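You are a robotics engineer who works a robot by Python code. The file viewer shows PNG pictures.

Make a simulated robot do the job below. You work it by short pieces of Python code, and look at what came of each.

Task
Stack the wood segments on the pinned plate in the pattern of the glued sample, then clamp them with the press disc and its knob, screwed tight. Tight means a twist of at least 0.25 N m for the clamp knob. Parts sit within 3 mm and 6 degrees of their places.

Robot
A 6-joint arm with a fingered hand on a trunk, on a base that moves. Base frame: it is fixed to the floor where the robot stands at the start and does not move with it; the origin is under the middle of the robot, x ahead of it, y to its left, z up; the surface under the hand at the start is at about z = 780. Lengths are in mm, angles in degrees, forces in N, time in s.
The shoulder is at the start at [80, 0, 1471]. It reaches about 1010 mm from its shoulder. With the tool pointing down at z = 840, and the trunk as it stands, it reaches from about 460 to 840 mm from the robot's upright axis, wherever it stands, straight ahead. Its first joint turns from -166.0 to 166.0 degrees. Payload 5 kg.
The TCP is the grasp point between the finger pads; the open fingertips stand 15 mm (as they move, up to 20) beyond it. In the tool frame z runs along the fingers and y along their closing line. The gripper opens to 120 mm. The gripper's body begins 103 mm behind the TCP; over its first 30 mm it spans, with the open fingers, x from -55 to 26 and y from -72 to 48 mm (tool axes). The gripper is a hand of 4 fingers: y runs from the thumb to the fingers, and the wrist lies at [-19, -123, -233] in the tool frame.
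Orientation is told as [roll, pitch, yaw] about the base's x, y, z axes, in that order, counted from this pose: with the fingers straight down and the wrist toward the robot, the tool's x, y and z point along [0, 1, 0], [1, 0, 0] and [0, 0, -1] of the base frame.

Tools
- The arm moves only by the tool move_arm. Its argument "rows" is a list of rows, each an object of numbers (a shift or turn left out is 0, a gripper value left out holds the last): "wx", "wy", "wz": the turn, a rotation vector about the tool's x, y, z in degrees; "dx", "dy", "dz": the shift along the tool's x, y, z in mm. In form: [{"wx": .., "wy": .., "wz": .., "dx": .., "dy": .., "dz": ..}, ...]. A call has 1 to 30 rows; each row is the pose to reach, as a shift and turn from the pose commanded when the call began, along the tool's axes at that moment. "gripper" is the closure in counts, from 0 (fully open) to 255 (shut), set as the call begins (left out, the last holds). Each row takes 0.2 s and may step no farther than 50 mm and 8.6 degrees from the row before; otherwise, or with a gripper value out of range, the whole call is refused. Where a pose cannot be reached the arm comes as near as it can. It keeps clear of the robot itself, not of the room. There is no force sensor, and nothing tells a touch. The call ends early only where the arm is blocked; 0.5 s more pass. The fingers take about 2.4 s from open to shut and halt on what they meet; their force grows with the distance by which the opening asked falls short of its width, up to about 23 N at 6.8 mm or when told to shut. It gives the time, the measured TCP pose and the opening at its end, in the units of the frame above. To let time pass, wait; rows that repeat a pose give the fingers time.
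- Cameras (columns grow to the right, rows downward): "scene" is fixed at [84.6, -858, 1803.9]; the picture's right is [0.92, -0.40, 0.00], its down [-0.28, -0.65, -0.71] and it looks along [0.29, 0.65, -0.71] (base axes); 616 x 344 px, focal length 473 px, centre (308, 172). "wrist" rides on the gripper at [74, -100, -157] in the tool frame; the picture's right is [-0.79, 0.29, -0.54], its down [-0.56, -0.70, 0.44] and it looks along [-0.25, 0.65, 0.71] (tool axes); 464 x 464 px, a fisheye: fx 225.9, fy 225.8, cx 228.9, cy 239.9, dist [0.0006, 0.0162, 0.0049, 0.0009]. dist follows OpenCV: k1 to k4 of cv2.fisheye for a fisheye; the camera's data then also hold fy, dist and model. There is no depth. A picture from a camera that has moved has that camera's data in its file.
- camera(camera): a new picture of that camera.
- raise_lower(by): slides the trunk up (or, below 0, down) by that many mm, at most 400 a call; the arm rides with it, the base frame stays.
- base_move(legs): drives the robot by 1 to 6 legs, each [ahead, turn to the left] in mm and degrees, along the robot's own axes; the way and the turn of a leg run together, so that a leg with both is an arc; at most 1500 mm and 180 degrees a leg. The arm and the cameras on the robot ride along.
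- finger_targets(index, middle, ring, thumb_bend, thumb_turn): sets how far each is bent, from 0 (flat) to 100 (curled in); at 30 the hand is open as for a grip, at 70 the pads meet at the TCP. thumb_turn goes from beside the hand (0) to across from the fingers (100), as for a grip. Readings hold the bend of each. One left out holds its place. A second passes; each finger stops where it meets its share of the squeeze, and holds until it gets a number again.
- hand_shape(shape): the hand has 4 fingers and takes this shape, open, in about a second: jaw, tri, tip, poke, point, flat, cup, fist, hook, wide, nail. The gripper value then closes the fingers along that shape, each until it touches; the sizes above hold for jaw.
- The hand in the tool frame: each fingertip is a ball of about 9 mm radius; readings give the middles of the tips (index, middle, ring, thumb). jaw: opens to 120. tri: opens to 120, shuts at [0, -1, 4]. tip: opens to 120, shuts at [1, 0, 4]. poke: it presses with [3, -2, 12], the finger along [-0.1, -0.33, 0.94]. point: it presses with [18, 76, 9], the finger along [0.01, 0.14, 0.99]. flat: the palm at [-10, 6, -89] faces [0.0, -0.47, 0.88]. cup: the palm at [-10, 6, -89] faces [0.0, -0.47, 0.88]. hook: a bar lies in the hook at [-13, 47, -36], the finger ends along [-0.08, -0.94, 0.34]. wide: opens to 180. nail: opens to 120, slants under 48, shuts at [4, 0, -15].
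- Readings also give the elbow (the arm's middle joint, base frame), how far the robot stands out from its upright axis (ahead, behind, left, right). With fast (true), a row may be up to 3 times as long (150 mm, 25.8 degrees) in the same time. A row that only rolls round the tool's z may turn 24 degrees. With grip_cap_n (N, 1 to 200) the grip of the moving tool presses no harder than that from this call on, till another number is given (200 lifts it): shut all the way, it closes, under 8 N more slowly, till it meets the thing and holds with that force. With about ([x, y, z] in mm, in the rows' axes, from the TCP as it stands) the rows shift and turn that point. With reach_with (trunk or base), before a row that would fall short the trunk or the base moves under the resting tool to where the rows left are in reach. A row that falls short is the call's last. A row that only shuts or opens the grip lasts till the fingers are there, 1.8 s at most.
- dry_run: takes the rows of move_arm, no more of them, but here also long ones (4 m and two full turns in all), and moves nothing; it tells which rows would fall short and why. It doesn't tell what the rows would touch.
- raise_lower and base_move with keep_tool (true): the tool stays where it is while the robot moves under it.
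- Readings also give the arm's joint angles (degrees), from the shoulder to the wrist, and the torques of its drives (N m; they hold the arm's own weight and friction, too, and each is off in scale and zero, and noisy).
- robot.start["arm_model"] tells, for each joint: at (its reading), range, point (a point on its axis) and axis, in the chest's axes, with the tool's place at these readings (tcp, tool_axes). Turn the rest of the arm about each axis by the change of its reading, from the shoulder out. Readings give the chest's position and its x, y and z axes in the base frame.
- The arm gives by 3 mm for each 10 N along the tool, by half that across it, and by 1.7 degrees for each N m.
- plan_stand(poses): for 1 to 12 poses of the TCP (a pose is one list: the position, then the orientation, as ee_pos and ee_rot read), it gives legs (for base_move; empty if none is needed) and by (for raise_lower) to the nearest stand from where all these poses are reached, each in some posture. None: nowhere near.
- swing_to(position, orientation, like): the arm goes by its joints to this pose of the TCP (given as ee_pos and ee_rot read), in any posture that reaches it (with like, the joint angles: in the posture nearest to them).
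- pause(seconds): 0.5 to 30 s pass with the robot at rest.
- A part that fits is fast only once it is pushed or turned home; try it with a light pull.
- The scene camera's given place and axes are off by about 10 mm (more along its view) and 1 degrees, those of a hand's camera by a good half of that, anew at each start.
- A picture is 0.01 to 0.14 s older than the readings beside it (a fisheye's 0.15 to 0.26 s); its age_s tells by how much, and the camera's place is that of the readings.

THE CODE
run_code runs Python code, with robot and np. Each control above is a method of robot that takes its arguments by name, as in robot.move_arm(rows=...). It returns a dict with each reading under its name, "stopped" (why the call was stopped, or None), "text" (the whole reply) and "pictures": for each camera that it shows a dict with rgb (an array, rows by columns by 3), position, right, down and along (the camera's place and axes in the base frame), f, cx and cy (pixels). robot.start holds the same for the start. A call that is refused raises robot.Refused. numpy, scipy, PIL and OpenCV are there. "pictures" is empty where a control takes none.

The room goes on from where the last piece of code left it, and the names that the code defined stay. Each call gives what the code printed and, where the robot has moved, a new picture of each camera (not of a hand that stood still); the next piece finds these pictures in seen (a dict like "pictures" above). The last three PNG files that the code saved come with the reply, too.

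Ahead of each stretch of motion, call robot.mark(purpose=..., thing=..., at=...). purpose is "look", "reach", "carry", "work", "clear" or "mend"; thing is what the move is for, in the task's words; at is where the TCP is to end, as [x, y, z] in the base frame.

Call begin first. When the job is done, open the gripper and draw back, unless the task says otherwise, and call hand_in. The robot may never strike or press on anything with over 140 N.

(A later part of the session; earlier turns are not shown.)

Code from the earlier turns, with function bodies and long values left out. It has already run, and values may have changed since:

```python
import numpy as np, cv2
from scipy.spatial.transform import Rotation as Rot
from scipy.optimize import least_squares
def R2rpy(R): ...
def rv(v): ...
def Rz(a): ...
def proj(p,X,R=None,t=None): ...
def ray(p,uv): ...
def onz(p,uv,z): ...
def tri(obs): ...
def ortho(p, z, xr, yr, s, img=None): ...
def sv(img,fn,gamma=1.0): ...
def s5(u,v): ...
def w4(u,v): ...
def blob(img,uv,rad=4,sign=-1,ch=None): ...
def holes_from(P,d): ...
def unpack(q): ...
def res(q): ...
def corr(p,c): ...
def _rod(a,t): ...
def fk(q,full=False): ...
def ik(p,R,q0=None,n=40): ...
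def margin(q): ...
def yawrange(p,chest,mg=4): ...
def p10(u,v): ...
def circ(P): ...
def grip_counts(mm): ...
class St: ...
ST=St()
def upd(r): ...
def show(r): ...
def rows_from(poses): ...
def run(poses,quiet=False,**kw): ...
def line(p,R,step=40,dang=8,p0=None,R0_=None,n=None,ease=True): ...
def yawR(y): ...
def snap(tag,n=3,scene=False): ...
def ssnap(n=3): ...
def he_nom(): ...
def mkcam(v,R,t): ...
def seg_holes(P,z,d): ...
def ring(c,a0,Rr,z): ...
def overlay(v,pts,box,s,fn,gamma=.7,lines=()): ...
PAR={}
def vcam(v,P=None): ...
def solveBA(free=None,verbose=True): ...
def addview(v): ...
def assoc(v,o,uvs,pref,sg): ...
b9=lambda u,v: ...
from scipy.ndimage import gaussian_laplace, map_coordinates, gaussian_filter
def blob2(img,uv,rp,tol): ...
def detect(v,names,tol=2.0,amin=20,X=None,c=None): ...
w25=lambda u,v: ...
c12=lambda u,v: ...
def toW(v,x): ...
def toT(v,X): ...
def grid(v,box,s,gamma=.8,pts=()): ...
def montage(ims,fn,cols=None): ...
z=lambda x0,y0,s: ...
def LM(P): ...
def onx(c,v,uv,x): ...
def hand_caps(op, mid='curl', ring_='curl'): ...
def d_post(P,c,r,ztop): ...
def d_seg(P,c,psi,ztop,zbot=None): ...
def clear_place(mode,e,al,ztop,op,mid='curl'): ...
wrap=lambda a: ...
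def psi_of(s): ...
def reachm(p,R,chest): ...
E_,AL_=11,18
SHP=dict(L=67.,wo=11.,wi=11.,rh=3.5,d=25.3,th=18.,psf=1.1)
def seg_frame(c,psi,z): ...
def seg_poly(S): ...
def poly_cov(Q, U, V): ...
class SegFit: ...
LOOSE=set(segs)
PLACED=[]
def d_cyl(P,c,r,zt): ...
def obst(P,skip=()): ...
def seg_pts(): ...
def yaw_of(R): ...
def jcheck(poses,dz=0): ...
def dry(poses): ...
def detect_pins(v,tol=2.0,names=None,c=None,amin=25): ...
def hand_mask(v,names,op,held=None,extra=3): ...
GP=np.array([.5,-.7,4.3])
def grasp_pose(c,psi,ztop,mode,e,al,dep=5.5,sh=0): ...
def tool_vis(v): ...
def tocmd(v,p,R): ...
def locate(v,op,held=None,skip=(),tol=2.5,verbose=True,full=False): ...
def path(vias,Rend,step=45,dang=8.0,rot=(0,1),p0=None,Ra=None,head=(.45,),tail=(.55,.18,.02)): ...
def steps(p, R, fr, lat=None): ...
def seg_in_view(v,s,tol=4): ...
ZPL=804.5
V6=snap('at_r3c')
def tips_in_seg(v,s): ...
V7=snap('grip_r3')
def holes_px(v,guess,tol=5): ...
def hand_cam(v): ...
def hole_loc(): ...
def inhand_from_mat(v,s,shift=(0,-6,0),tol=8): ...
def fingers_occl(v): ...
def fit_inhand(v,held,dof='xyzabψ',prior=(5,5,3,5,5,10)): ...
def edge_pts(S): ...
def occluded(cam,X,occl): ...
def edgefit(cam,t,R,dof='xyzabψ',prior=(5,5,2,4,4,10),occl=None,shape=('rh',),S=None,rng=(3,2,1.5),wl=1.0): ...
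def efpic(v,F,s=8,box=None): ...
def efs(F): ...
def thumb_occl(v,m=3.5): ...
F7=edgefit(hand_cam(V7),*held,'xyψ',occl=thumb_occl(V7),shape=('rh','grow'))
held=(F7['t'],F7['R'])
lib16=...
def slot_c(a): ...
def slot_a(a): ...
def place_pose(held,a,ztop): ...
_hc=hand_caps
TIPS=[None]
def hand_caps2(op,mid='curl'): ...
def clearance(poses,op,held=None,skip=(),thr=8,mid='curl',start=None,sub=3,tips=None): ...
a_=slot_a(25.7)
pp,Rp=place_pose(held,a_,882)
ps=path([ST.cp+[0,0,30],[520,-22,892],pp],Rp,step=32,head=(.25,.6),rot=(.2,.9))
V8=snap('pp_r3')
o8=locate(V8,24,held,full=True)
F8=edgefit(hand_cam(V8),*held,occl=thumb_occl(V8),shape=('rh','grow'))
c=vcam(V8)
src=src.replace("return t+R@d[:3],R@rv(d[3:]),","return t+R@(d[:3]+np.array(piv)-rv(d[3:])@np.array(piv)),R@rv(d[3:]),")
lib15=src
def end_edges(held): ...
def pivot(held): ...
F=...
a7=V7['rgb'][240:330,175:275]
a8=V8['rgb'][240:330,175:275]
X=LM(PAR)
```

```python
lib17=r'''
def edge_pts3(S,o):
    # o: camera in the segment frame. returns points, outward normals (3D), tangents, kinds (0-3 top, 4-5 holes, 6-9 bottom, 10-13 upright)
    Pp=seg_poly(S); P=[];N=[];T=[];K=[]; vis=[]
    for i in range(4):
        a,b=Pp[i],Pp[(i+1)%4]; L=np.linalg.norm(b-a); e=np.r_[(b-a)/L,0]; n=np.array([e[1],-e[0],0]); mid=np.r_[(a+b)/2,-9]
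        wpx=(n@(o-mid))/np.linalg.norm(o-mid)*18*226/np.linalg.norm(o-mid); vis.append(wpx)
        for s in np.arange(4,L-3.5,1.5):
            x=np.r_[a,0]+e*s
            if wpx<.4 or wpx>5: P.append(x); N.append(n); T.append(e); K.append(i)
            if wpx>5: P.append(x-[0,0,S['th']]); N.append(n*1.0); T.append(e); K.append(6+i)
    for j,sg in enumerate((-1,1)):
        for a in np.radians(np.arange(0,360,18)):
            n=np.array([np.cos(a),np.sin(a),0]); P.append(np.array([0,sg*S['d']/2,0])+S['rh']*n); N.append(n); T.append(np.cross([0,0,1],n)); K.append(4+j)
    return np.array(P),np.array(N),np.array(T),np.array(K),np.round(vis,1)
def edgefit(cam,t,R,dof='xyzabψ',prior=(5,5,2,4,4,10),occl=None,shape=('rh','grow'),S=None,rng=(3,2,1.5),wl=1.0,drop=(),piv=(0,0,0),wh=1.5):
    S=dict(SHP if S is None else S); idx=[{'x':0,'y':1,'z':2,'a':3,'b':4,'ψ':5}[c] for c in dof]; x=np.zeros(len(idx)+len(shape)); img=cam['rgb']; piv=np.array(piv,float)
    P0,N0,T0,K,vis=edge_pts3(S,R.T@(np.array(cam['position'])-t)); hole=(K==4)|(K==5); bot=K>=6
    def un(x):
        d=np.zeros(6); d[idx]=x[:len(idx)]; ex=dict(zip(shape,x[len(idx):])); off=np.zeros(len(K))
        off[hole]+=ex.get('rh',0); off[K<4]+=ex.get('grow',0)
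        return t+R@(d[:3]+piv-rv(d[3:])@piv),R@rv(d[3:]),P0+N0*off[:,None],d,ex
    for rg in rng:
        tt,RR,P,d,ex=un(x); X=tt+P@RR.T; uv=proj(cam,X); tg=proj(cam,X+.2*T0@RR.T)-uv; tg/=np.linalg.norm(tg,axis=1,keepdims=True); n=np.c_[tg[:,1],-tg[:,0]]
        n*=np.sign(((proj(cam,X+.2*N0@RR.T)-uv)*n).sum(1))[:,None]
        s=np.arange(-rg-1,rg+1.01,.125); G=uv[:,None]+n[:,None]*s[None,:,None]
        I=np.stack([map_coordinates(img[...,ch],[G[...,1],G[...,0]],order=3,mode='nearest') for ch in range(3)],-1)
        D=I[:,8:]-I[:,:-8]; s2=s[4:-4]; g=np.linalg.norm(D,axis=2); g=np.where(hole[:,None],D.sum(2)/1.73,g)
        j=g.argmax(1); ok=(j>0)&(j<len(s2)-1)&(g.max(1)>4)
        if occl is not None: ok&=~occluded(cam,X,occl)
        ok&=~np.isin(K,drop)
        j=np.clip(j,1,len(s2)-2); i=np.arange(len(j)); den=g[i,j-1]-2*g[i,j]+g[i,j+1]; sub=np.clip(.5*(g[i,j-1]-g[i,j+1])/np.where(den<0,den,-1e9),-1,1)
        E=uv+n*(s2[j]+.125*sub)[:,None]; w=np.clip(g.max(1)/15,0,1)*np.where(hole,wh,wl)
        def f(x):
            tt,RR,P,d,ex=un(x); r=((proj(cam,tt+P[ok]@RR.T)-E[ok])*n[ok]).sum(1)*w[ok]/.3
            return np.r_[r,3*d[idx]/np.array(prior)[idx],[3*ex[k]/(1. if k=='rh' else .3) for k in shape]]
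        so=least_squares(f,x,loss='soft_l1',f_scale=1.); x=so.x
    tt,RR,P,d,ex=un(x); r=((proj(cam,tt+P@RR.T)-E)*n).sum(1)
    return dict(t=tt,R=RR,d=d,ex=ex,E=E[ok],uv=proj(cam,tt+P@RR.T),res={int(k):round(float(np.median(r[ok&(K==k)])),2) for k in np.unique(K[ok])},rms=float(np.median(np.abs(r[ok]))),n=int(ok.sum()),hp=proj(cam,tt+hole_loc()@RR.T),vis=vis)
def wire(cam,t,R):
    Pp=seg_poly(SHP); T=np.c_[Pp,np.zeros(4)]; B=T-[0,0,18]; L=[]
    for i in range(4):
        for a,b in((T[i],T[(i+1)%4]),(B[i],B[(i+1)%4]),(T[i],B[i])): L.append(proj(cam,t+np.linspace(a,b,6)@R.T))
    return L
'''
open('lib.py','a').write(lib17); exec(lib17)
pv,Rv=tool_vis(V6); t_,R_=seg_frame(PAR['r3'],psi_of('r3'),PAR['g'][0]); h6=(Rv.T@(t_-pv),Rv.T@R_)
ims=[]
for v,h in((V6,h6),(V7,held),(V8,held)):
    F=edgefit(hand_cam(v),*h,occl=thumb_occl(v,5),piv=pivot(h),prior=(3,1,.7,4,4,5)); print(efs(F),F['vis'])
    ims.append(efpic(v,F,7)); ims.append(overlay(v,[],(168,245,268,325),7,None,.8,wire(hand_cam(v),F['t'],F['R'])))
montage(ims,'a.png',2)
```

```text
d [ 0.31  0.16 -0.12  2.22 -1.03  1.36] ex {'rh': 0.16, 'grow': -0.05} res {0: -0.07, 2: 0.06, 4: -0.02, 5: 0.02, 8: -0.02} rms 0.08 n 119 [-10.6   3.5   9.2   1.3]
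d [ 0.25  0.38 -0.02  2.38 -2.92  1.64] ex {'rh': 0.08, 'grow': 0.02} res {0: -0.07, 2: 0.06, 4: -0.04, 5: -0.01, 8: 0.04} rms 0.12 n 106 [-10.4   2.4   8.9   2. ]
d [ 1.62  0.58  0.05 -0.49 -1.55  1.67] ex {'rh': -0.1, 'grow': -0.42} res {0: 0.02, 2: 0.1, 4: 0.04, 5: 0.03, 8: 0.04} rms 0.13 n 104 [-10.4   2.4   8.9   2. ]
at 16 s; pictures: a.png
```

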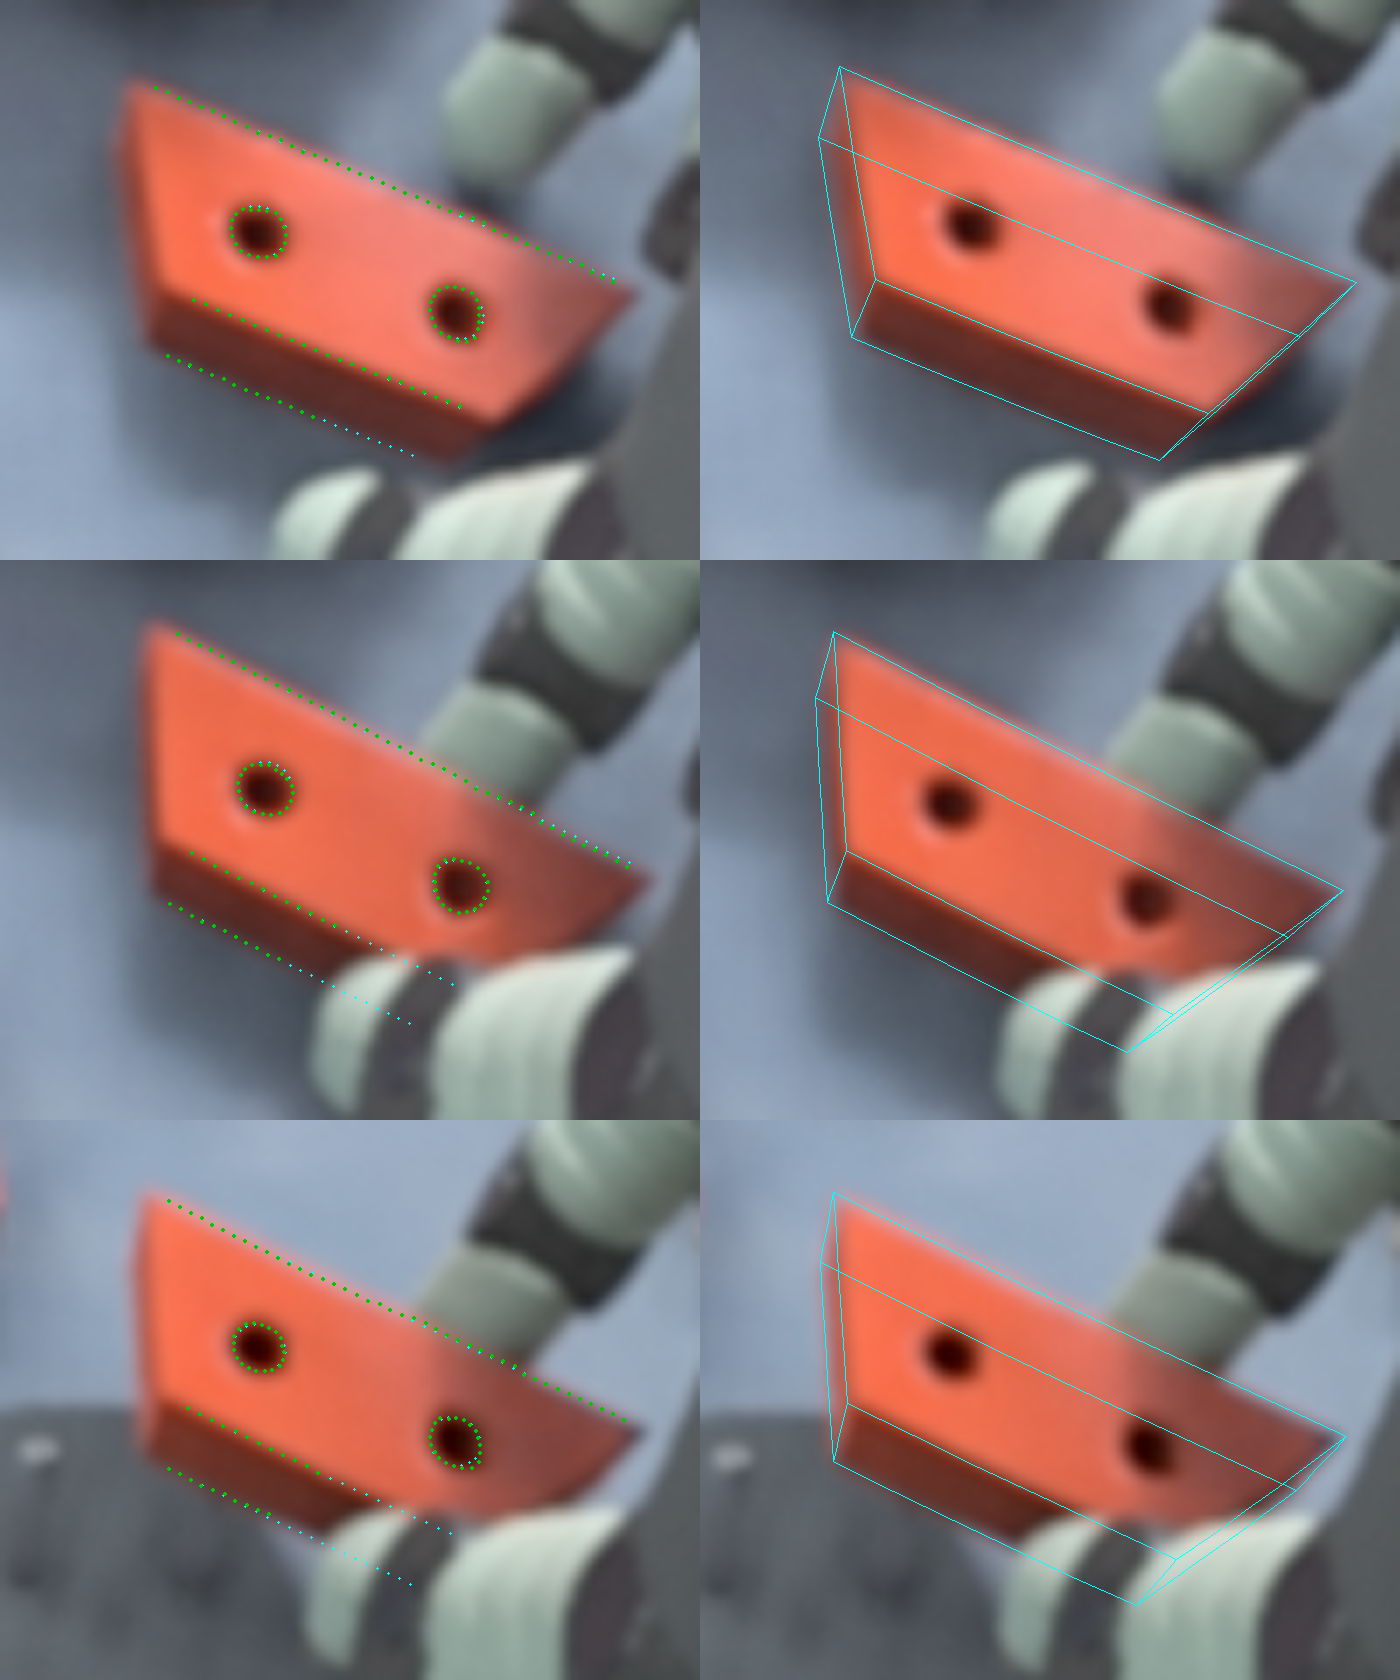

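```python
lib18=r'''
def hole_err(v,held,a):
    pv,Rv=tool_vis(v); t=pv+Rv@held[0]; R=Rv@held[1]; t_,R_=seg_frame(slot_c(a),a,0)
    H=t+(hole_loc()-[0,0,18])@R.T; Pn=t_+hole_loc()@R_.T; e=(H-Pn)@R_
    tilt=np.degrees(Rot.from_matrix(R_.T@R).as_rotvec())
    print('   hole err (radial,along)',e[:,:2].round(2).tolist(),'world',(H-Pn).mean(0)[:2].round(2),'bottom z',H[:,2].round(1),'rot',tilt.round(1),'act-cmd',(pv-v['cp']).round(1))
    return e[:,:2],H[:,2].mean()
def refit(v,held,prior=(3,1,.5,1.5,1.,4)):
    F=edgefit(hand_cam(v),*held,occl=thumb_occl(v,5),piv=pivot(held),prior=prior); print('   ',efs(F)); return (F['t'],F['R']),F
def aim(v,held,a,zbot,lvl=0.0):
    # tool command that puts the lower hole mouths over the pins; lvl = share of the tilt to take out
    pv,Rv=tool_vis(v); R=Rv@held[1]; w=Rot.from_matrix(Rz(a)@R.T).as_rotvec(); w[:2]*=lvl
    Rn=Rot.from_rotvec(w).as_matrix()@Rv
    m=Rn@(held[0]+held[1]@np.array([0,0,-18.])); p=np.r_[slot_c(a),zbot]-m
    return tocmd(v,p,Rn)
'''
open('lib.py','a').write(lib18); exec(lib18)
h8,F8=refit(V8,held); hole_err(V8,h8,a_)
pc,Rc=aim(V8,h8,a_,859.5); print(pc-ST.cp)
r=run(steps(pc,Rc,[2,1.5,.1],lat=1))
V9=snap('pp2_r3'); locate(V9,24,h8); h9,F9=refit(V9,held); hole_err(V9,h9,a_)
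```

```text
d [ 1.61  0.6  -0.   -0.26 -0.94  1.78] ex {'rh': -0.09, 'grow': -0.36} res {0: 0.02, 2: 0.09, 4: 0.04, 5: 0.01, 8: 0.17} rms 0.14 n 104
   hole err (radial,along) [[2.81, 1.87], [1.97, 1.86]] world [1.34 2.71] bottom z [864.4 864.2] rot [-0.3 -0.9  1.9] act-cmd [0.3 1.5 0.4]
[-1.69768522 -3.06486266 -4.80093684]
t 16.6 pos [491.4, -58.7, 875.0] rot [17.9, 0.1, 29.2] cmd [492.1 -59.3 876.1] [18. -0. 29.] open 16.3 stop None
   tips [[2.9, 14.5, 5.8], [-10.3, -2.8, -69.2], [-32.5, -5.0, -77.2], [1.6, -25.1, 4.1]] q [29.5, 2.9, 0.0, 98.0, 39.9, -92.5, -47.7] chest z 1470.5
pp2_r3 n 24 pins 6 med 0.15 dv [-1.05 -0.58  0.47  0.01 -0.05 -0.07] tool [491.2 -58.2 875.9] [17.9  0.1 29.1] vis-read [-0.2  0.5  0.9]
    d [ 1.73  0.72 -0.05 -0.19 -1.    1.84] ex {'rh': -0.02, 'grow': -0.4} res {0: 0.08, 2: -0.03, 4: 0.02, 5: 0.0, 8: 0.22} rms 0.15 n 104
   hole err (radial,along) [[-1.18, 0.32], [-1.23, 0.32]] world [-1.22 -0.23] bottom z [859.  858.8] rot [-0.3 -0.8  0.1] act-cmd [-1.   1.2 -0.2]
at 17 s; pictures: scene, wrist
```

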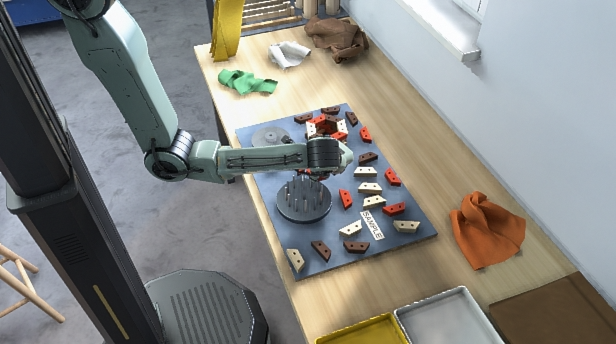

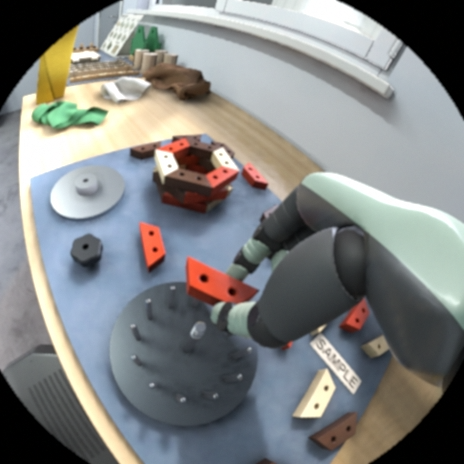

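```python
pc,Rc=aim(V9,h9,a_,847); print(pc-ST.cp)
r=run(steps(pc,Rc,[.7,2,2.5,3,2.5,1.1,.1],lat=1))
V10=snap('in_r3'); locate(V10,24,h9); h10,F10=refit(V10,h9); hole_err(V10,h10,a_); efpic(V10,F10).save('b.png'); print(r['joint torques'])
```

```text
[  1.20433744   0.21639273 -11.89575336]
t 18.4 pos [493.0, -58.7, 864.1] rot [17.9, 0.1, 29.2] cmd [493.3 -59.1 864.2] [18.  -0.  28.9] open 16.4 stop None
   tips [[2.9, 14.5, 5.8], [-10.3, -2.8, -69.2], [-32.5, -5.0, -77.2], [1.6, -25.1, 4.1]] q [29.4, 2.9, 0.0, 95.9, 39.9, -90.9, -48.9] chest z 1470.5
in_r3 n 24 pins 6 med 0.14 dv [-0.19  0.51 -0.26 -0.09 -0.06  0.03] tool [492.9 -58.6 863.9] [17.9  0.1 29.2] vis-read [-0.1  0.1 -0.2]
    d [ 0.02 -0.01 -0.    0.3   0.09 -0.73] ex {'rh': 0.04, 'grow': -0.43} res {0: 0.11, 2: 0.0, 4: 0.06, 5: -0.01, 8: 0.03} rms 0.15 n 104
   hole err (radial,along) [[0.18, -0.79], [0.45, -0.79]] world [ 0.63 -0.58] bottom z [846.9 846.9] rot [-0.  -0.8 -0.6] act-cmd [-0.4  0.5 -0.4]
[1.56, 11.16, -0.32, 7.76, 1.84, 0.43, 0.04]
at 18 s; pictures: scene, wrist, b.png
```

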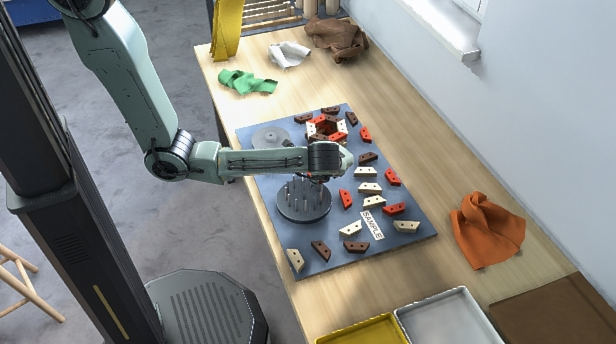

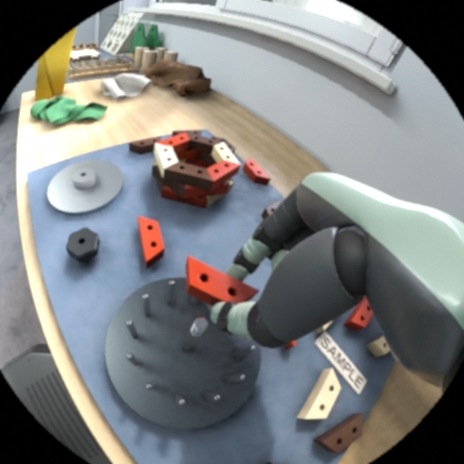

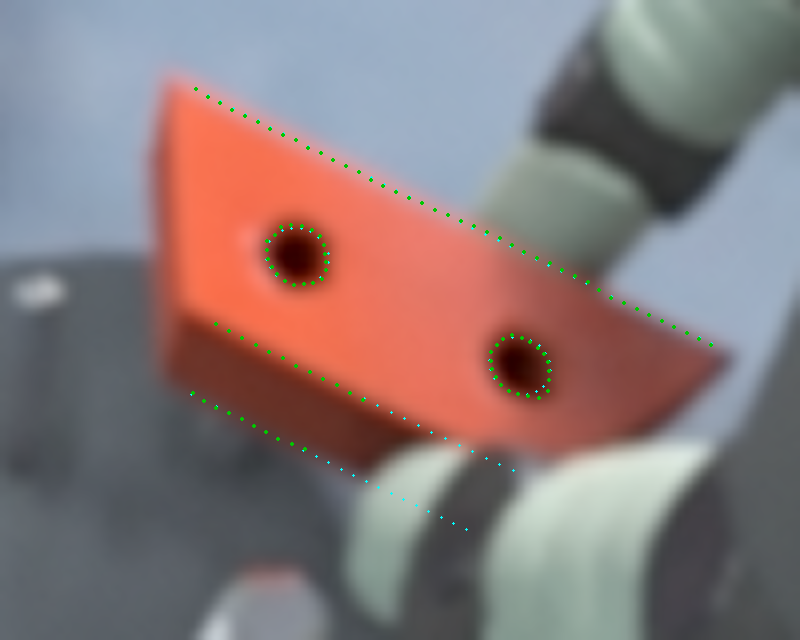

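```python
pc,Rc=aim(V10,h10,a_,805.5); pc[:2]=ST.cp[:2]+.5*(pc-ST.cp)[:2]; print(pc-ST.cp)
r=run(steps(pc,ST.cR,[4,7,8,8,7,5,2.2,.2]))
V11=snap('dn_r3'); locate(V11,24,h9); h11,F11=refit(V11,h10); hole_err(V11,h11,a_); print(r['joint torques'])
overlay(V11,[],(100,170,340,410),4.5,'a.png',lines=wire(hand_cam(V11),*h11))
```

```text
[ -0.25596848   0.3414723  -41.36251042]
t 20.5 pos [492.2, -56.4, 823.3] rot [17.9, 0.1, 29.1] cmd [493.1 -58.8 822.9] [18.  -0.  28.9] open 16.5 stop None
   tips [[3.7, 12.8, 5.3], [-10.3, -2.8, -69.2], [-32.5, -5.0, -77.2], [1.6, -25.1, 4.1]] q [29.2, 3.1, 0.0, 88.9, 40.0, -85.5, -53.2] chest z 1470.5
dn_r3 n 19 pins 5 med 0.15 dv [-0.93 -0.64 -0.63  0.03 -0.02 -0.08] tool [493.7 -58.  823. ] [17.9  0.  29.1] vis-read [ 1.5 -1.6 -0.3]
    d [-0.13 -0.06  0.04  0.12  0.6   1.38] ex {'rh': 1.07, 'grow': -0.38} res {0: 0.13, 2: -0.16, 4: -0.46, 5: 0.22, 8: 0.02} rms 0.32 n 91
   hole err (radial,along) [[0.94, -0.6], [0.6, -0.6]] world [ 0.96 -0.21] bottom z [806.1 806.1] rot [ 0.  -0.3  0.8] act-cmd [0.6 0.8 0.2]
[2.79, 9.77, -0.64, 8.34, 1.5, -0.16, -0.06]
at 20 s; pictures: scene, wrist, a.png
```

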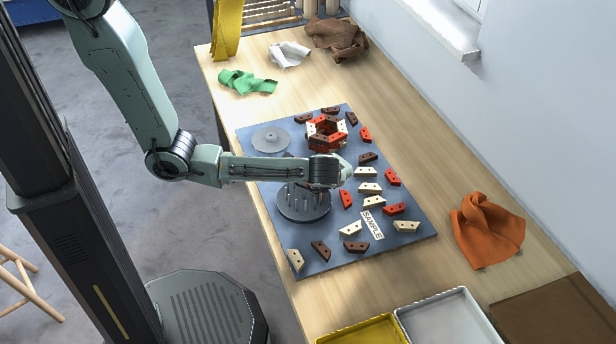

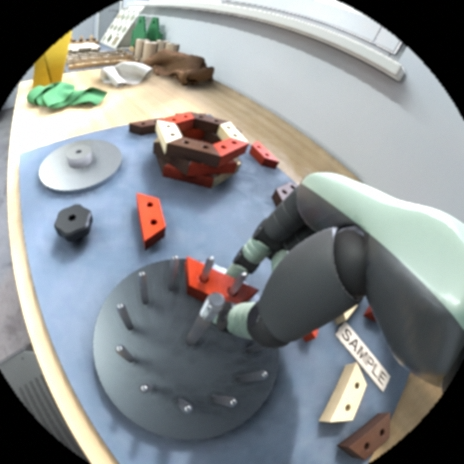

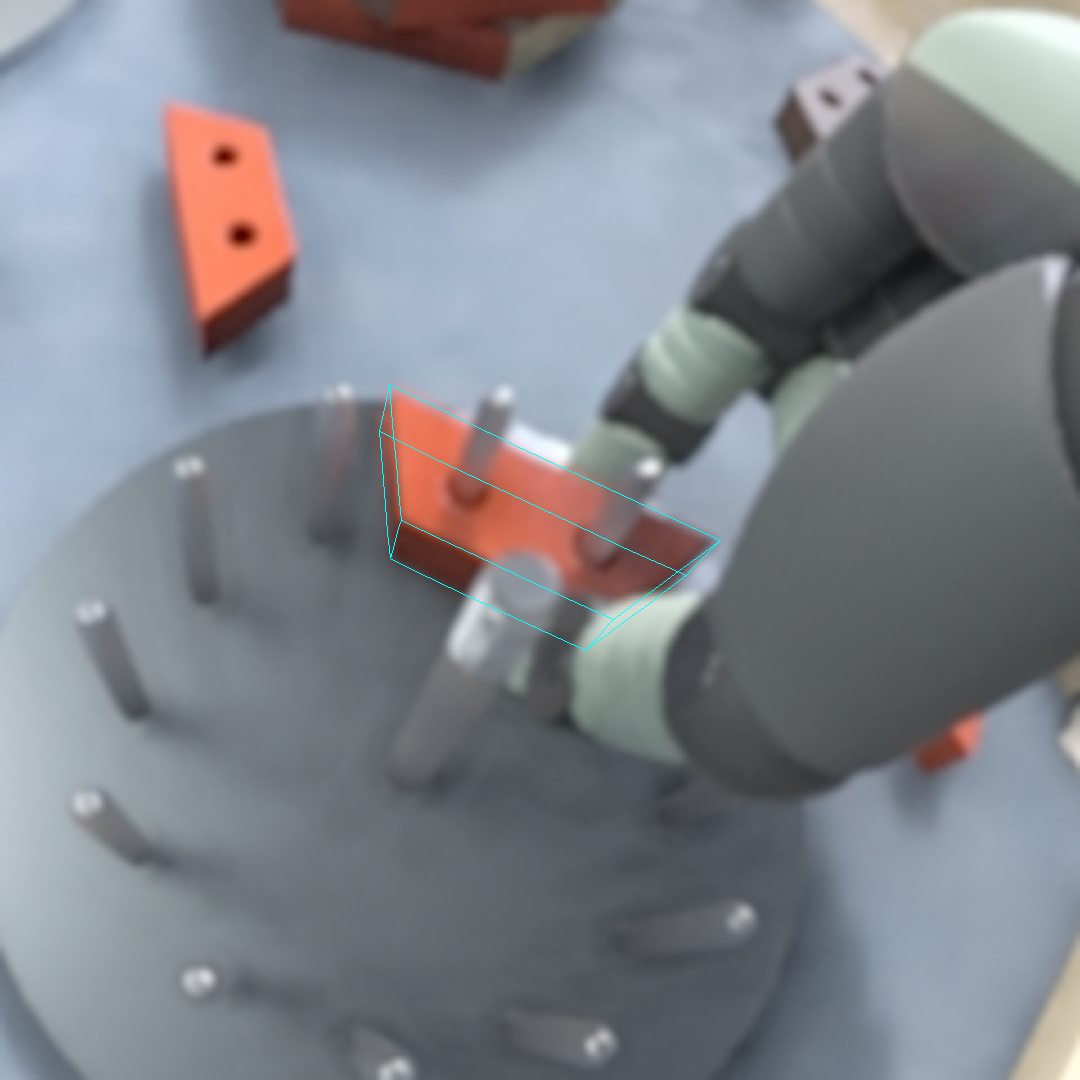

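```python
robot.mark(purpose='clear',thing='red wood segment',at=[float(x) for x in ST.cp+[0,0,60]])
r=run([(ST.cp,ST.cR)],gripper=grip_counts(44))
V12=snap('rel_r3'); locate(V12,44,h9); h12,F12=refit(V12,h11,prior=(3,3,3,2,2,4)); hole_err(V12,h12,a_)
overlay(V12,[],(100,170,340,410),4.5,'a.png',lines=wire(vcam(V12),*seg_frame(slot_c(a_),a_,ZPL+18)))
PLACED.append((a_,ZPL+18,'r3'))
zs=PAR['g'][0]
p,R=grasp_pose(PAR['r2'],psi_of('r2'),zs,'F',E_,AL_)
ps=path([ST.cp+[0,0,55],[505,0,885],p+[0,-8,50],p+[0,0,24]],R,step=35,head=(.2,.4,.6,.8),rot=(.25,.9))
print(len(ps),clearance(ps,44,thr=14,start=(ST.cp,ST.cR),skip=('mat',)),jcheck(ps),clearance([(p,R)],46,thr=14,skip=('mat',)))
```

```text
t 22.2 pos [492.6, -57.7, 823.9] rot [18.0, 0.2, 29.1] cmd [493.1 -58.8 822.9] [18.  -0.  28.9] open 52.6 stop None
   tips [[2.1, 31.5, 5.1], [-10.7, -4.3, -55.7], [-33.1, -9.1, -66.7], [-0.6, -41.2, 3.4]] q [29.3, 3.1, 0.0, 88.9, 39.9, -85.5, -53.2] chest z 1470.5
rel_r3 n 21 pins 5 med 0.13 dv [ 0.04 -0.4  -0.94 -0.08 -0.09 -0.09] tool [492.9 -58.  822.7] [17.9  0.2 29.1] vis-read [ 0.3 -0.3 -1.2]
    d [ 0.97 -0.3  -0.49 -0.02  0.3  -0.03] ex {'rh': 1.01, 'grow': -0.33} res {0: 0.19, 2: -0.18, 4: -0.18, 5: 0.17, 8: 0.04} rms 0.28 n 103
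   hole err (radial,along) [[1.06, -0.58], [0.74, -0.58]] world [ 1.06 -0.13] bottom z [805.3 805.3] rot [0.1 0.2 0.7] act-cmd [-0.2  0.7 -0.1]
13 {'plate': (8.2, 'th', 0), 'rod': (3.9, 'th', 4), 'pins': (6.3, 'th', 0), 'placed': (4.5, 'th', 0)} (np.float64(24.2), 2, np.float64(15.2), array([ -2., -18., 110.,  -1., -52.,  30.])) {'r2': (9.5, 'th', 0), 'pins': (11.0, 'palm', 0), 'placed': (4.6, 'ring', 0)}
at 22 s; pictures: scene, wrist, a.png
```

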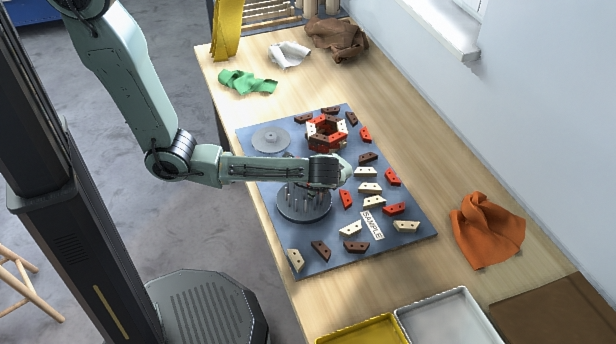

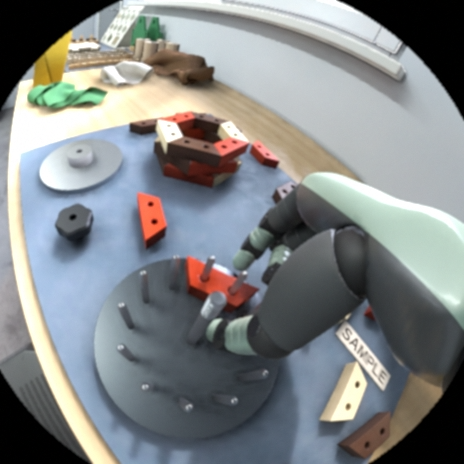

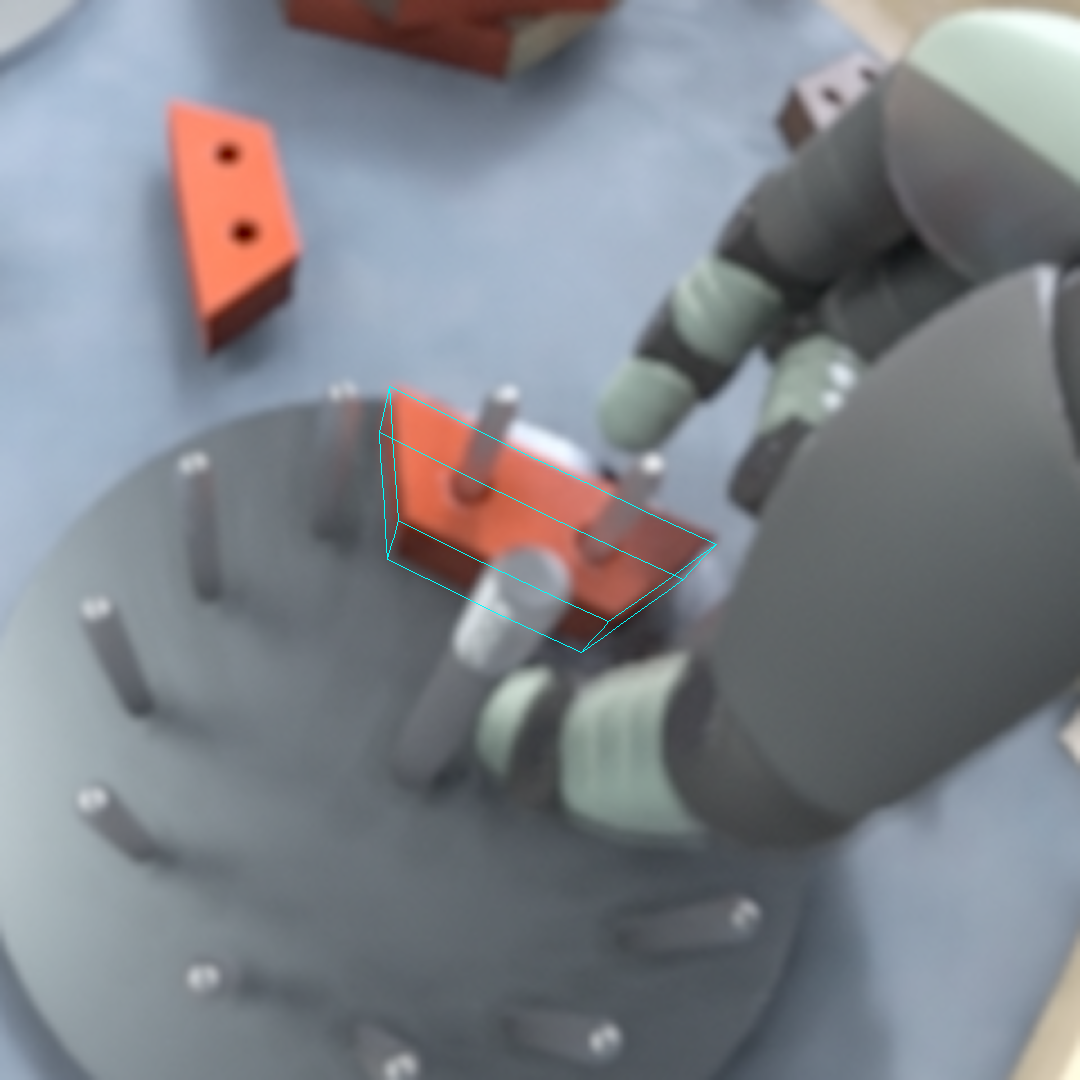

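```python
Rb=yawR(yaw_of(ST.cR)); side=3*Rb[:,1]-2.5*Rb[:,0]
ps=path([ST.cp+side+[0,0,8],ST.cp+1.6*side+[0,0,58],[528,-22,893],p+[0,-8,55],p+[0,0,24]],R,step=35,head=(.15,.35,.6,.8),rot=(.3,.9))
print(len(ps),clearance(ps,44,thr=14,start=(ST.cp,ST.cR),skip=('mat',)),clearance(ps,44,thr=14,start=(ST.cp,ST.cR),skip=('mat',),tips=V12['tips']),jcheck(ps))
robot.mark(purpose='reach',thing='red wood segment',at=[float(x) for x in p])
r=run(ps)
V=snap('pre_r2'); locate(V,44,skip=('r2',),full=True); print(seg_in_view(V,'r2'),tips_in_seg(V,'r2'))
```

```text
14 {'plate': (7.3, 'th', 0), 'rod': (10.6, 'th', 0), 'pins': (4.8, 'th', 0), 'placed': (2.4, 'th', 0)} {'plate': (6.9, 'th', 0), 'rod': (6.9, 'th', 0), 'pins': (5.7, 'th', 0), 'placed': (12.3, 'th', 0)} (np.float64(22.5), 3, np.float64(15.0), array([ -2., -18., 110.,  -1., -52.,  30.]))
t 25.2 pos [483.4, 39.3, 865.3] rot [17.8, -0.1, -17.9] cmd [482.2  46.9 830.7] [ 18.    0.  -21.6] open 45.9 stop None
   tips [[2.1, 31.5, 5.1], [-10.7, -4.3, -55.7], [-33.1, -9.1, -66.7], [-0.4, -32.0, 3.2]] q [2.0, -17.2, 0.0, 115.2, 4.8, -57.7, 20.6] chest z 1470.5
pre_r2 n 21 pins 1 med 0.15 dv [-0.35  0.18  0.78  0.03  0.13  0.33] tool [483.5  38.4 863.6] [ 17.8   0.  -17.4] vis-read [ 0.1 -0.9 -1.7]
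{'r2a': array([-0.02,  0.06]), 'r2b': array([-0.02, -0.05])} [[-35.9  14.3  50.6]
 [ 27.2  21.8  51.6]]
at 25 s; pictures: scene, wrist
```

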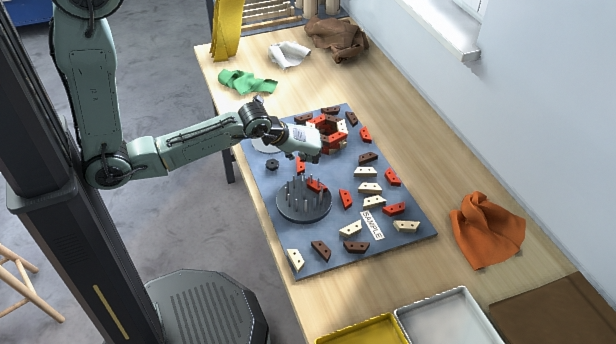

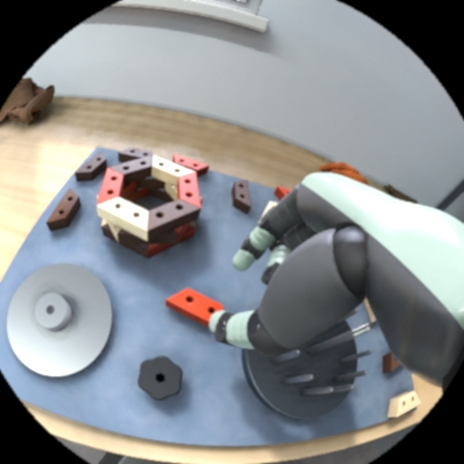

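```python
print(r['text']); print([(x[0].round(1).tolist(),round(yaw_of(x[1]),1)) for x in ps[-6:]])
```

```text
time_s: 25.2
ee_pos: [483.4, 39.3, 865.3]
ee_rot: [17.8, -0.1, -17.9]
opening: 45.9
shape: tip
bend: [55.0, 93.0, 95.0, 54.0, 100.0]
fingertips: [[2.1, 31.5, 5.1], [-10.7, -4.3, -55.7], [-33.1, -9.1, -66.7], [-0.4, -32.0, 3.2]]
joint angles: [2.0, -17.2, 0.0, 115.2, 4.8, -57.7, 20.6]
joint torques: [3.21, 4.16, 0.76, 9.45, 0.86, 1.39, -0.06]
elbow: [-6.9, 4.3, 1072.0]
out of reach, approached as far as the arm can: row 11 (row 11: the arm would meet the robot's body; short by 8.0 mm and 3.0 degrees)
joints allow a turn about the tool's z of: [90.0, 0.0]
trunk travel left (down, up): [-750.0, 90.0]
robot x, y, heading: [-2.3, -0.5, 0.0]
stands out: [542.0, 296.0, 338.0, 338.0]
chest position: [0.2, -0.1, 1470.5]
chest axes: [[1.0, 0.0, -0.0004], [0.0, 1.0, 0.0001], [0.0004, -0.0001, 1.0]]
[([498.5, 19.4, 879.1], np.float64(-6.5)), ([486.6, 31.8, 870.2], np.float64(-13.6)), ([482.2, 42.0, 855.1], np.float64(-20.8)), ([482.2, 46.4, 837.7], np.float64(-21.6)), ([482.2, 46.9, 831.4], np.float64(-21.6)), ([482.2, 46.9, 830.7], np.float64(-21.6))]
at 25 s; pictures: none, as the robot has not moved
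```

```python
ST.cp=ST.p.copy(); ST.cR=ST.R.copy()
def drypose(p,R,shift=(0,0,0)):
    t=robot.dry_run(rows=rows_from([(np.array(p)-shift,R)]))['text']; return t.split('fingertips')[0].strip()
ch=np.array(ST.r['chest position'])
for nm,(p_,R_) in {'r2':grasp_pose(PAR['r2'],psi_of('r2'),808,'F',E_,AL_),'s176':grasp_pose(slot_c(176),176,843,'F',E_,AL_),'s-154':grasp_pose(slot_c(-154),-154,843,'F',E_,AL_),'c6':grasp_pose(PAR['c6'],psi_of('c6'),808,'F',E_,AL_)}.items():
    for sh in((0,0,0),(0,0,45),(0,0,88),(-50,0,45),(-100,0,45),(-100,0,0),(-150,0,0)):
        m,q_=reachm(p_,R_,ch+sh); el=fk(q_,True)[2][2]
        print(nm,sh,q_.round(),el.round(),drypose(p_,R_,sh)[:230])
```

```text
r2 (0, 0, 0) [ -2. -17. 106.  -1. -48.  30.] [  -4.   -3. -400.] would fall short: row 1 (row 1: the arm would meet the robot's body; short by 53.0 mm and 3.0 degrees; another posture of the arm reaches the last pose; with reach_with the robot looks for a place from which the rows are in reach)
r2 (0, 0, 45) [ -2. -16.  97.  -1. -40.  30.] [   5.   -2. -402.] would fall short: row 1 (row 1: the arm would meet the robot's body; short by 95.0 mm and 3.0 degrees; another posture of the arm reaches the last pose; with reach_with the robot looks for a place from which the rows are in reach)
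r2 (0, 0, 88) [ -2. -14.  88.  -1. -33.  30.] [  19.   -2. -404.] would fall short: row 1 (row 1: the arm would meet the robot's body; short by 138.0 mm and 3.0 degrees; another posture of the arm reaches the last pose; with reach_with the robot looks for a place from which the rows are in reach
r2 (-50, 0, 45) [ -1.  -9.  91.  -1. -41.  29.] [  53.   -1. -408.] every row is in reach
r2 (-100, 0, 45) [ -1.  -2.  84.  -0. -41.  29.] [ 103.    1. -408.] every row is in reach
r2 (-100, 0, 0) [ -1.  -3.  93.  -0. -49.  29.] [  95.    0. -409.] every row is in reach
r2 (-150, 0, 0) [ -1.   4.  85.  -0. -48.  29.] [ 146.    1. -404.] every row is in reach
s176 (0, 0, 0) [ 41. -19. 113.  36. -74. -35.] [   5.   65. -397.] would fall short: row 1 (row 1: the arm would meet the robot's body; short by 149.0 mm and 14.0 degrees; the last pose is in reach with the trunk moved by -100.0 mm; with reach_with the robot looks for a place from which the rows 
s176 (0, 0, 45) [ 41. -19. 105.  37. -68. -40.] [   9.   62. -398.] would fall short: row 1 (row 1: the arm would meet the robot's body; short by 163.0 mm and 13.0 degrees; the last pose is in reach with the trunk moved by 50.0 mm; with reach_with the robot looks for a place from which the rows ar
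s176 (0, 0, 88) [ 41. -17.  97.  39. -62. -44.] [  16.   55. -400.] would fall short: row 1 (row 1: the arm would meet the robot's body; short by 185.0 mm and 13.0 degrees; another posture of the arm reaches the last pose; with reach_with the robot looks for a place from which the rows are in reac
s176 (-50, 0, 45) [ 34. -13. 101.  35. -65. -33.] [  34.   31. -405.] would fall short: row 1 (row 1: the arm would meet the robot's body; short by 141.0 mm and 14.0 degrees; another posture of the arm reaches the last pose; with reach_with the robot looks for a place from which the rows are in reac
s176 (-100, 0, 45) [ 29.  -7.  95.  33. -62. -28.] [  68.    7. -409.] every row is in reach
s176 (-100, 0, 0) [ 29.  -8. 104.  31. -69. -24.] [  65.    9. -408.] every row is in reach
s176 (-150, 0, 0) [ 25.  -2.  97.  29. -67. -20.] [ 104.  -12. -408.] every row is in reach
s-154 (0, 0, 0) [ 43.  -5. 101.  41. -95. -59.] [  82.   -2. -409.] would fall short: row 1 (row 1: the arm would meet the robot's body; short by 162.0 mm and 44.0 degrees; another posture of the arm reaches the last pose; with reach_with the robot looks for a place from which the rows are in reac
s-154 (0, 0, 45) [ 43.  -5.  93.  41. -89. -64.] [  84.   -4. -409.] would fall short: row 1 (row 1: the arm would meet the robot's body; short by 174.0 mm and 44.0 degrees; another posture of the arm reaches the last pose; with reach_with the robot looks for a place from which the rows are in reac
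s-154 (0, 0, 88) [ 43.  -3.  84.  41. -84. -69.] [  91.  -10. -409.] would fall short: row 1 (row 1: the arm would meet the robot's body; short by 195.0 mm and 44.0 degrees; another posture of the arm reaches the last pose; with reach_with the robot looks for a place from which the rows are in reac
s-154 (-50, 0, 45) [ 38.   1.  87.  41. -86. -60.] [ 115.  -27. -406.] would fall short: row 1 (row 1: the arm would meet the robot's body; short by 155.0 mm and 44.0 degrees; another posture of the arm reaches the last pose; with reach_with the robot looks for a place from which the rows are in reac
s-154 (-100, 0, 45) [ 34.   7.  80.  41. -82. -58.] [ 152.  -48. -400.] every row is in reach
s-154 (-100, 0, 0) [ 34.   6.  88.  40. -88. -53.] [ 148.  -45. -401.] every row is in reach
s-154 (-150, 0, 0) [ 30.  12.  80.  40. -84. -51.] [ 188.  -63. -389.] every row is in reach
c6 (0, 0, 0) [ 67.  -1.  91.  41. -90. -63.] [  92.  -30. -408.] would fall short: row 1 (row 1: the arm would meet the robot's body; short by 326.0 mm and 20.0 degrees; another posture of the arm reaches the last pose; with reach_with the robot looks for a place from which the rows are in reac
c6 (0, 0, 45) [ 67.   0.  81.  41. -85. -68.] [  96.  -38. -407.] would fall short: row 1 (row 1: the arm would meet the robot's body; short by 337.0 mm and 20.0 degrees; another posture of the arm reaches the last pose; with reach_with the robot looks for a place from which the rows are in reac
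c6 (0, 0, 88) [ 67.   2.  71.  42. -79. -73.] [ 102.  -52. -405.] would fall short: row 1 (row 1: the arm would meet the robot's body; short by 353.0 mm and 19.0 degrees; another posture of the arm reaches the last pose; with reach_with the robot looks for a place from which the rows are in reac
c6 (-50, 0, 45) [ 61.   4.  78.  41. -80. -63.] [ 111.  -56. -404.] would fall short: row 1 (row 1: the arm would meet the robot's body; short by 320.0 mm and 20.0 degrees; another posture of the arm reaches the last pose; with reach_with the robot looks for a place from which the rows are in reac
c6 (-100, 0, 45) [ 55.   8.  73.  41. -75. -59.] [ 133.  -75. -398.] would fall short: row 1 (row 1: the arm would meet the robot's body; short by 308.0 mm and 20.0 degrees; another posture of the arm reaches the last pose; with reach_with the robot looks for a place from which the rows are in reac
c6 (-100, 0, 0) [ 55.   6.  82.  40. -81. -54.] [ 127.  -67. -401.] would fall short: row 1 (row 1: the arm would meet the robot's body; short by 296.0 mm and 19.0 degrees; another posture of the arm reaches the last pose; with reach_with the robot looks for a place from which the rows are in reac
c6 (-150, 0, 0) [ 50.  11.  76.  40. -77. -51.] [ 154.  -87. -393.] every row is in reach
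at 25 s; pictures: scene, wrist
```

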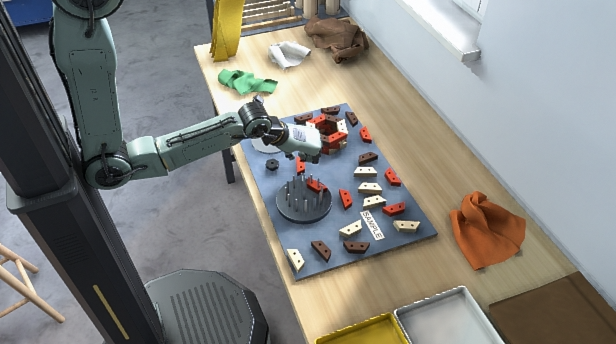

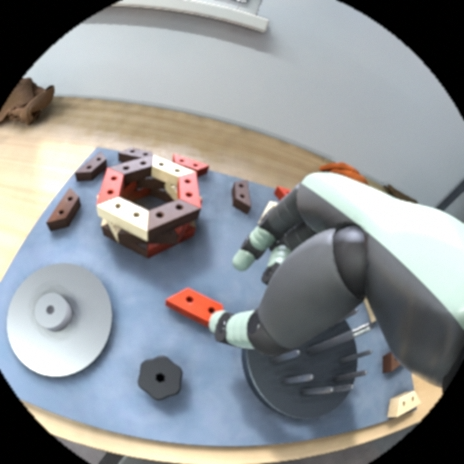

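```python
def drypose(p,R,shift=(0,0,0)):
    t=robot.dry_run(rows=rows_from([(np.array([600,0,880.]),yawR(0)@rv([0,18,0])),(np.array(p)-shift+[60,0,0],R),(np.array(p)-shift,R)]))['text']; return t.split('fingertips')[0].strip()
T={'r2':grasp_pose(PAR['r2'],psi_of('r2'),808,'F',E_,AL_),'c6':grasp_pose(PAR['c6'],psi_of('c6'),808,'F',E_,AL_)}
for a in(176,146,116,86,-154,-124):
    for zt in(843,895): T['s%dF%d'%(a,zt)]=grasp_pose(slot_c(a),a,zt,'F',E_,AL_)
for a in(-124,-94,-64,-34,-4,56):
    for zt in(823,895): T['s%dT%d'%(a,zt)]=grasp_pose(slot_c(a),a,zt,'T',E_,AL_)
for nm,(p_,R_) in T.items():
    s=nm+': '
    for sh in((0,0,0),(-30,0,0),(-50,0,0),(-70,0,0),(-100,0,0)):
        m,q_=reachm(p_,R_,ch+sh); t=drypose(p_,R_,sh)
        s+=' [q1 %d q2 %d m%d %s]'%(q_[0],q_[1],m,'ok' if t.startswith('every') else 'X'+t.split('short by')[-1][:7]+('B' if 'body' in t else 'J'))
    print(s)
```

```text
r2:  [q1 -1 q2 -17 m41 ok] [q1 -1 q2 -13 m44 ok] [q1 -1 q2 -10 m47 ok] [q1 -1 q2 -7 m49 ok] [q1 -1 q2 -3 m53 ok]
c6:  [q1 67 q2 0 m24 ok] [q1 63 q2 0 m27 ok] [q1 60 q2 2 m29 ok] [q1 58 q2 3 m31 ok] [q1 54 q2 6 m33 ok]
s176F843:  [q1 40 q2 -19 m33 X 15.0 mB] [q1 36 q2 -16 m36 ok] [q1 34 q2 -13 m38 ok] [q1 32 q2 -11 m40 ok] [q1 29 q2 -7 m43 ok]
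s176F895:  [q1 40 q2 -19 m25 X 13.0 mB] [q1 36 q2 -15 m27 ok] [q1 34 q2 -13 m29 ok] [q1 32 q2 -11 m31 ok] [q1 29 q2 -7 m35 ok]
s146F843:  [q1 19 q2 -29 m27 X 34.0 mB] [q1 16 q2 -25 m29 X 6.0 mmB] [q1 15 q2 -22 m31 X 45.0 mB] [q1 14 q2 -20 m33 X 25.0 mB] [q1 12 q2 -15 m36 ok]
s146F895:  [q1 19 q2 -30 m18 X 32.0 mB] [q1 16 q2 -25 m21 X 4.0 mmB] [q1 15 q2 -22 m22 X 43.0 mB] [q1 14 q2 -19 m24 X 24.0 mB] [q1 12 q2 -15 m28 ok]
s116F843:  [q1 -11 q2 -26 m29 X 15.0 mB] [q1 -10 q2 -21 m32 X 38.0 mB] [q1 -9 q2 -19 m34 X 17.0 mB] [q1 -8 q2 -16 m36 ok] [q1 -7 q2 -12 m39 ok]
s116F895:  [q1 -11 q2 -26 m20 X 12.0 mB] [q1 -10 q2 -21 m23 X 35.0 mB] [q1 -9 q2 -18 m25 X 15.0 mB] [q1 -8 q2 -15 m27 ok] [q1 -7 q2 -11 m31 ok]
s86F843:  [q1 -22 q2 -12 m18 ok] [q1 -20 q2 -8 m19 ok] [q1 -18 q2 -6 m20 ok] [q1 -17 q2 -3 m20 ok] [q1 -16 q2 0 m22 ok]
s86F895:  [q1 -22 q2 -12 m12 ok] [q1 -20 q2 -8 m13 ok] [q1 -18 q2 -5 m13 ok] [q1 -17 q2 -3 m14 ok] [q1 -16 q2 0 m15 ok]
s-154F843:  [q1 42 q2 -5 m19 ok] [q1 39 q2 -1 m22 ok] [q1 37 q2 0 m23 ok] [q1 36 q2 2 m24 ok] [q1 33 q2 6 m26 ok]
s-154F895:  [q1 42 q2 -4 m13 ok] [q1 39 q2 -1 m15 ok] [q1 37 q2 0 m16 ok] [q1 36 q2 2 m18 ok] [q1 33 q2 6 m20 ok]
s-124F843:  [q1 37 q2 8 m5 ok] [q1 34 q2 12 m8 ok] [q1 33 q2 14 m9 ok] [q1 32 q2 17 m11 ok] [q1 30 q2 21 m14 ok]
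s-124F895:  [q1 37 q2 8 m0 ok] [q1 34 q2 12 m1 ok] [q1 33 q2 14 m2 ok] [q1 32 q2 16 m4 ok] [q1 30 q2 20 m7 ok]
s-124T823:  [q1 -9 q2 -8 m9 ok] [q1 -8 q2 -4 m10 ok] [q1 -8 q2 -1 m10 ok] [q1 -7 q2 1 m11 ok] [q1 -7 q2 5 m11 ok]
s-124T895:  [q1 -9 q2 -8 m0 ok] [q1 -8 q2 -3 m0 ok] [q1 -8 q2 -1 m1 ok] [q1 -7 q2 1 m1 ok] [q1 -7 q2 5 m2 ok]
s-94T823:  [q1 -3 q2 -16 m33 ok] [q1 -2 q2 -12 m33 ok] [q1 -2 q2 -9 m33 ok] [q1 -2 q2 -6 m33 ok] [q1 -2 q2 -2 m33 ok]
s-94T895:  [q1 -3 q2 -16 m24 ok] [q1 -2 q2 -12 m24 ok] [q1 -2 q2 -9 m23 ok] [q1 -2 q2 -6 m23 ok] [q1 -2 q2 -2 m24 ok]
s-64T823:  [q1 10 q2 -19 m36 X 22.0 mB] [q1 9 q2 -15 m40 ok] [q1 9 q2 -12 m42 ok] [q1 8 q2 -10 m44 ok] [q1 7 q2 -6 m48 ok]
s-64T895:  [q1 10 q2 -19 m24 X 22.0 mB] [q1 9 q2 -15 m28 ok] [q1 9 q2 -12 m30 ok] [q1 8 q2 -9 m32 ok] [q1 7 q2 -5 m36 ok]
s-34T823:  [q1 24 q2 -16 m39 ok] [q1 22 q2 -12 m42 ok] [q1 20 q2 -9 m45 ok] [q1 19 q2 -7 m47 ok] [q1 18 q2 -3 m51 ok]
s-34T895:  [q1 24 q2 -16 m27 ok] [q1 22 q2 -12 m30 ok] [q1 20 q2 -9 m33 ok] [q1 19 q2 -6 m35 ok] [q1 18 q2 -2 m39 ok]
s-4T823:  [q1 30 q2 -7 m46 ok] [q1 28 q2 -4 m49 ok] [q1 26 q2 -1 m50 ok] [q1 25 q2 0 m51 ok] [q1 23 q2 4 m52 ok]
s-4T895:  [q1 30 q2 -7 m34 ok] [q1 28 q2 -3 m38 ok] [q1 26 q2 -1 m39 ok] [q1 25 q2 0 m40 ok] [q1 23 q2 4 m42 ok]
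s56T823:  [q1 24 q2 9 m16 ok] [q1 23 q2 13 m18 ok] [q1 22 q2 16 m20 ok] [q1 21 q2 19 m21 ok] [q1 20 q2 24 m24 ok]
s56T895:  [q1 24 q2 9 m7 ok] [q1 23 q2 13 m9 ok] [q1 22 q2 15 m10 ok] [q1 21 q2 18 m12 ok] [q1 20 q2 23 m14 ok]
at 25 s; pictures: scene, wrist
```

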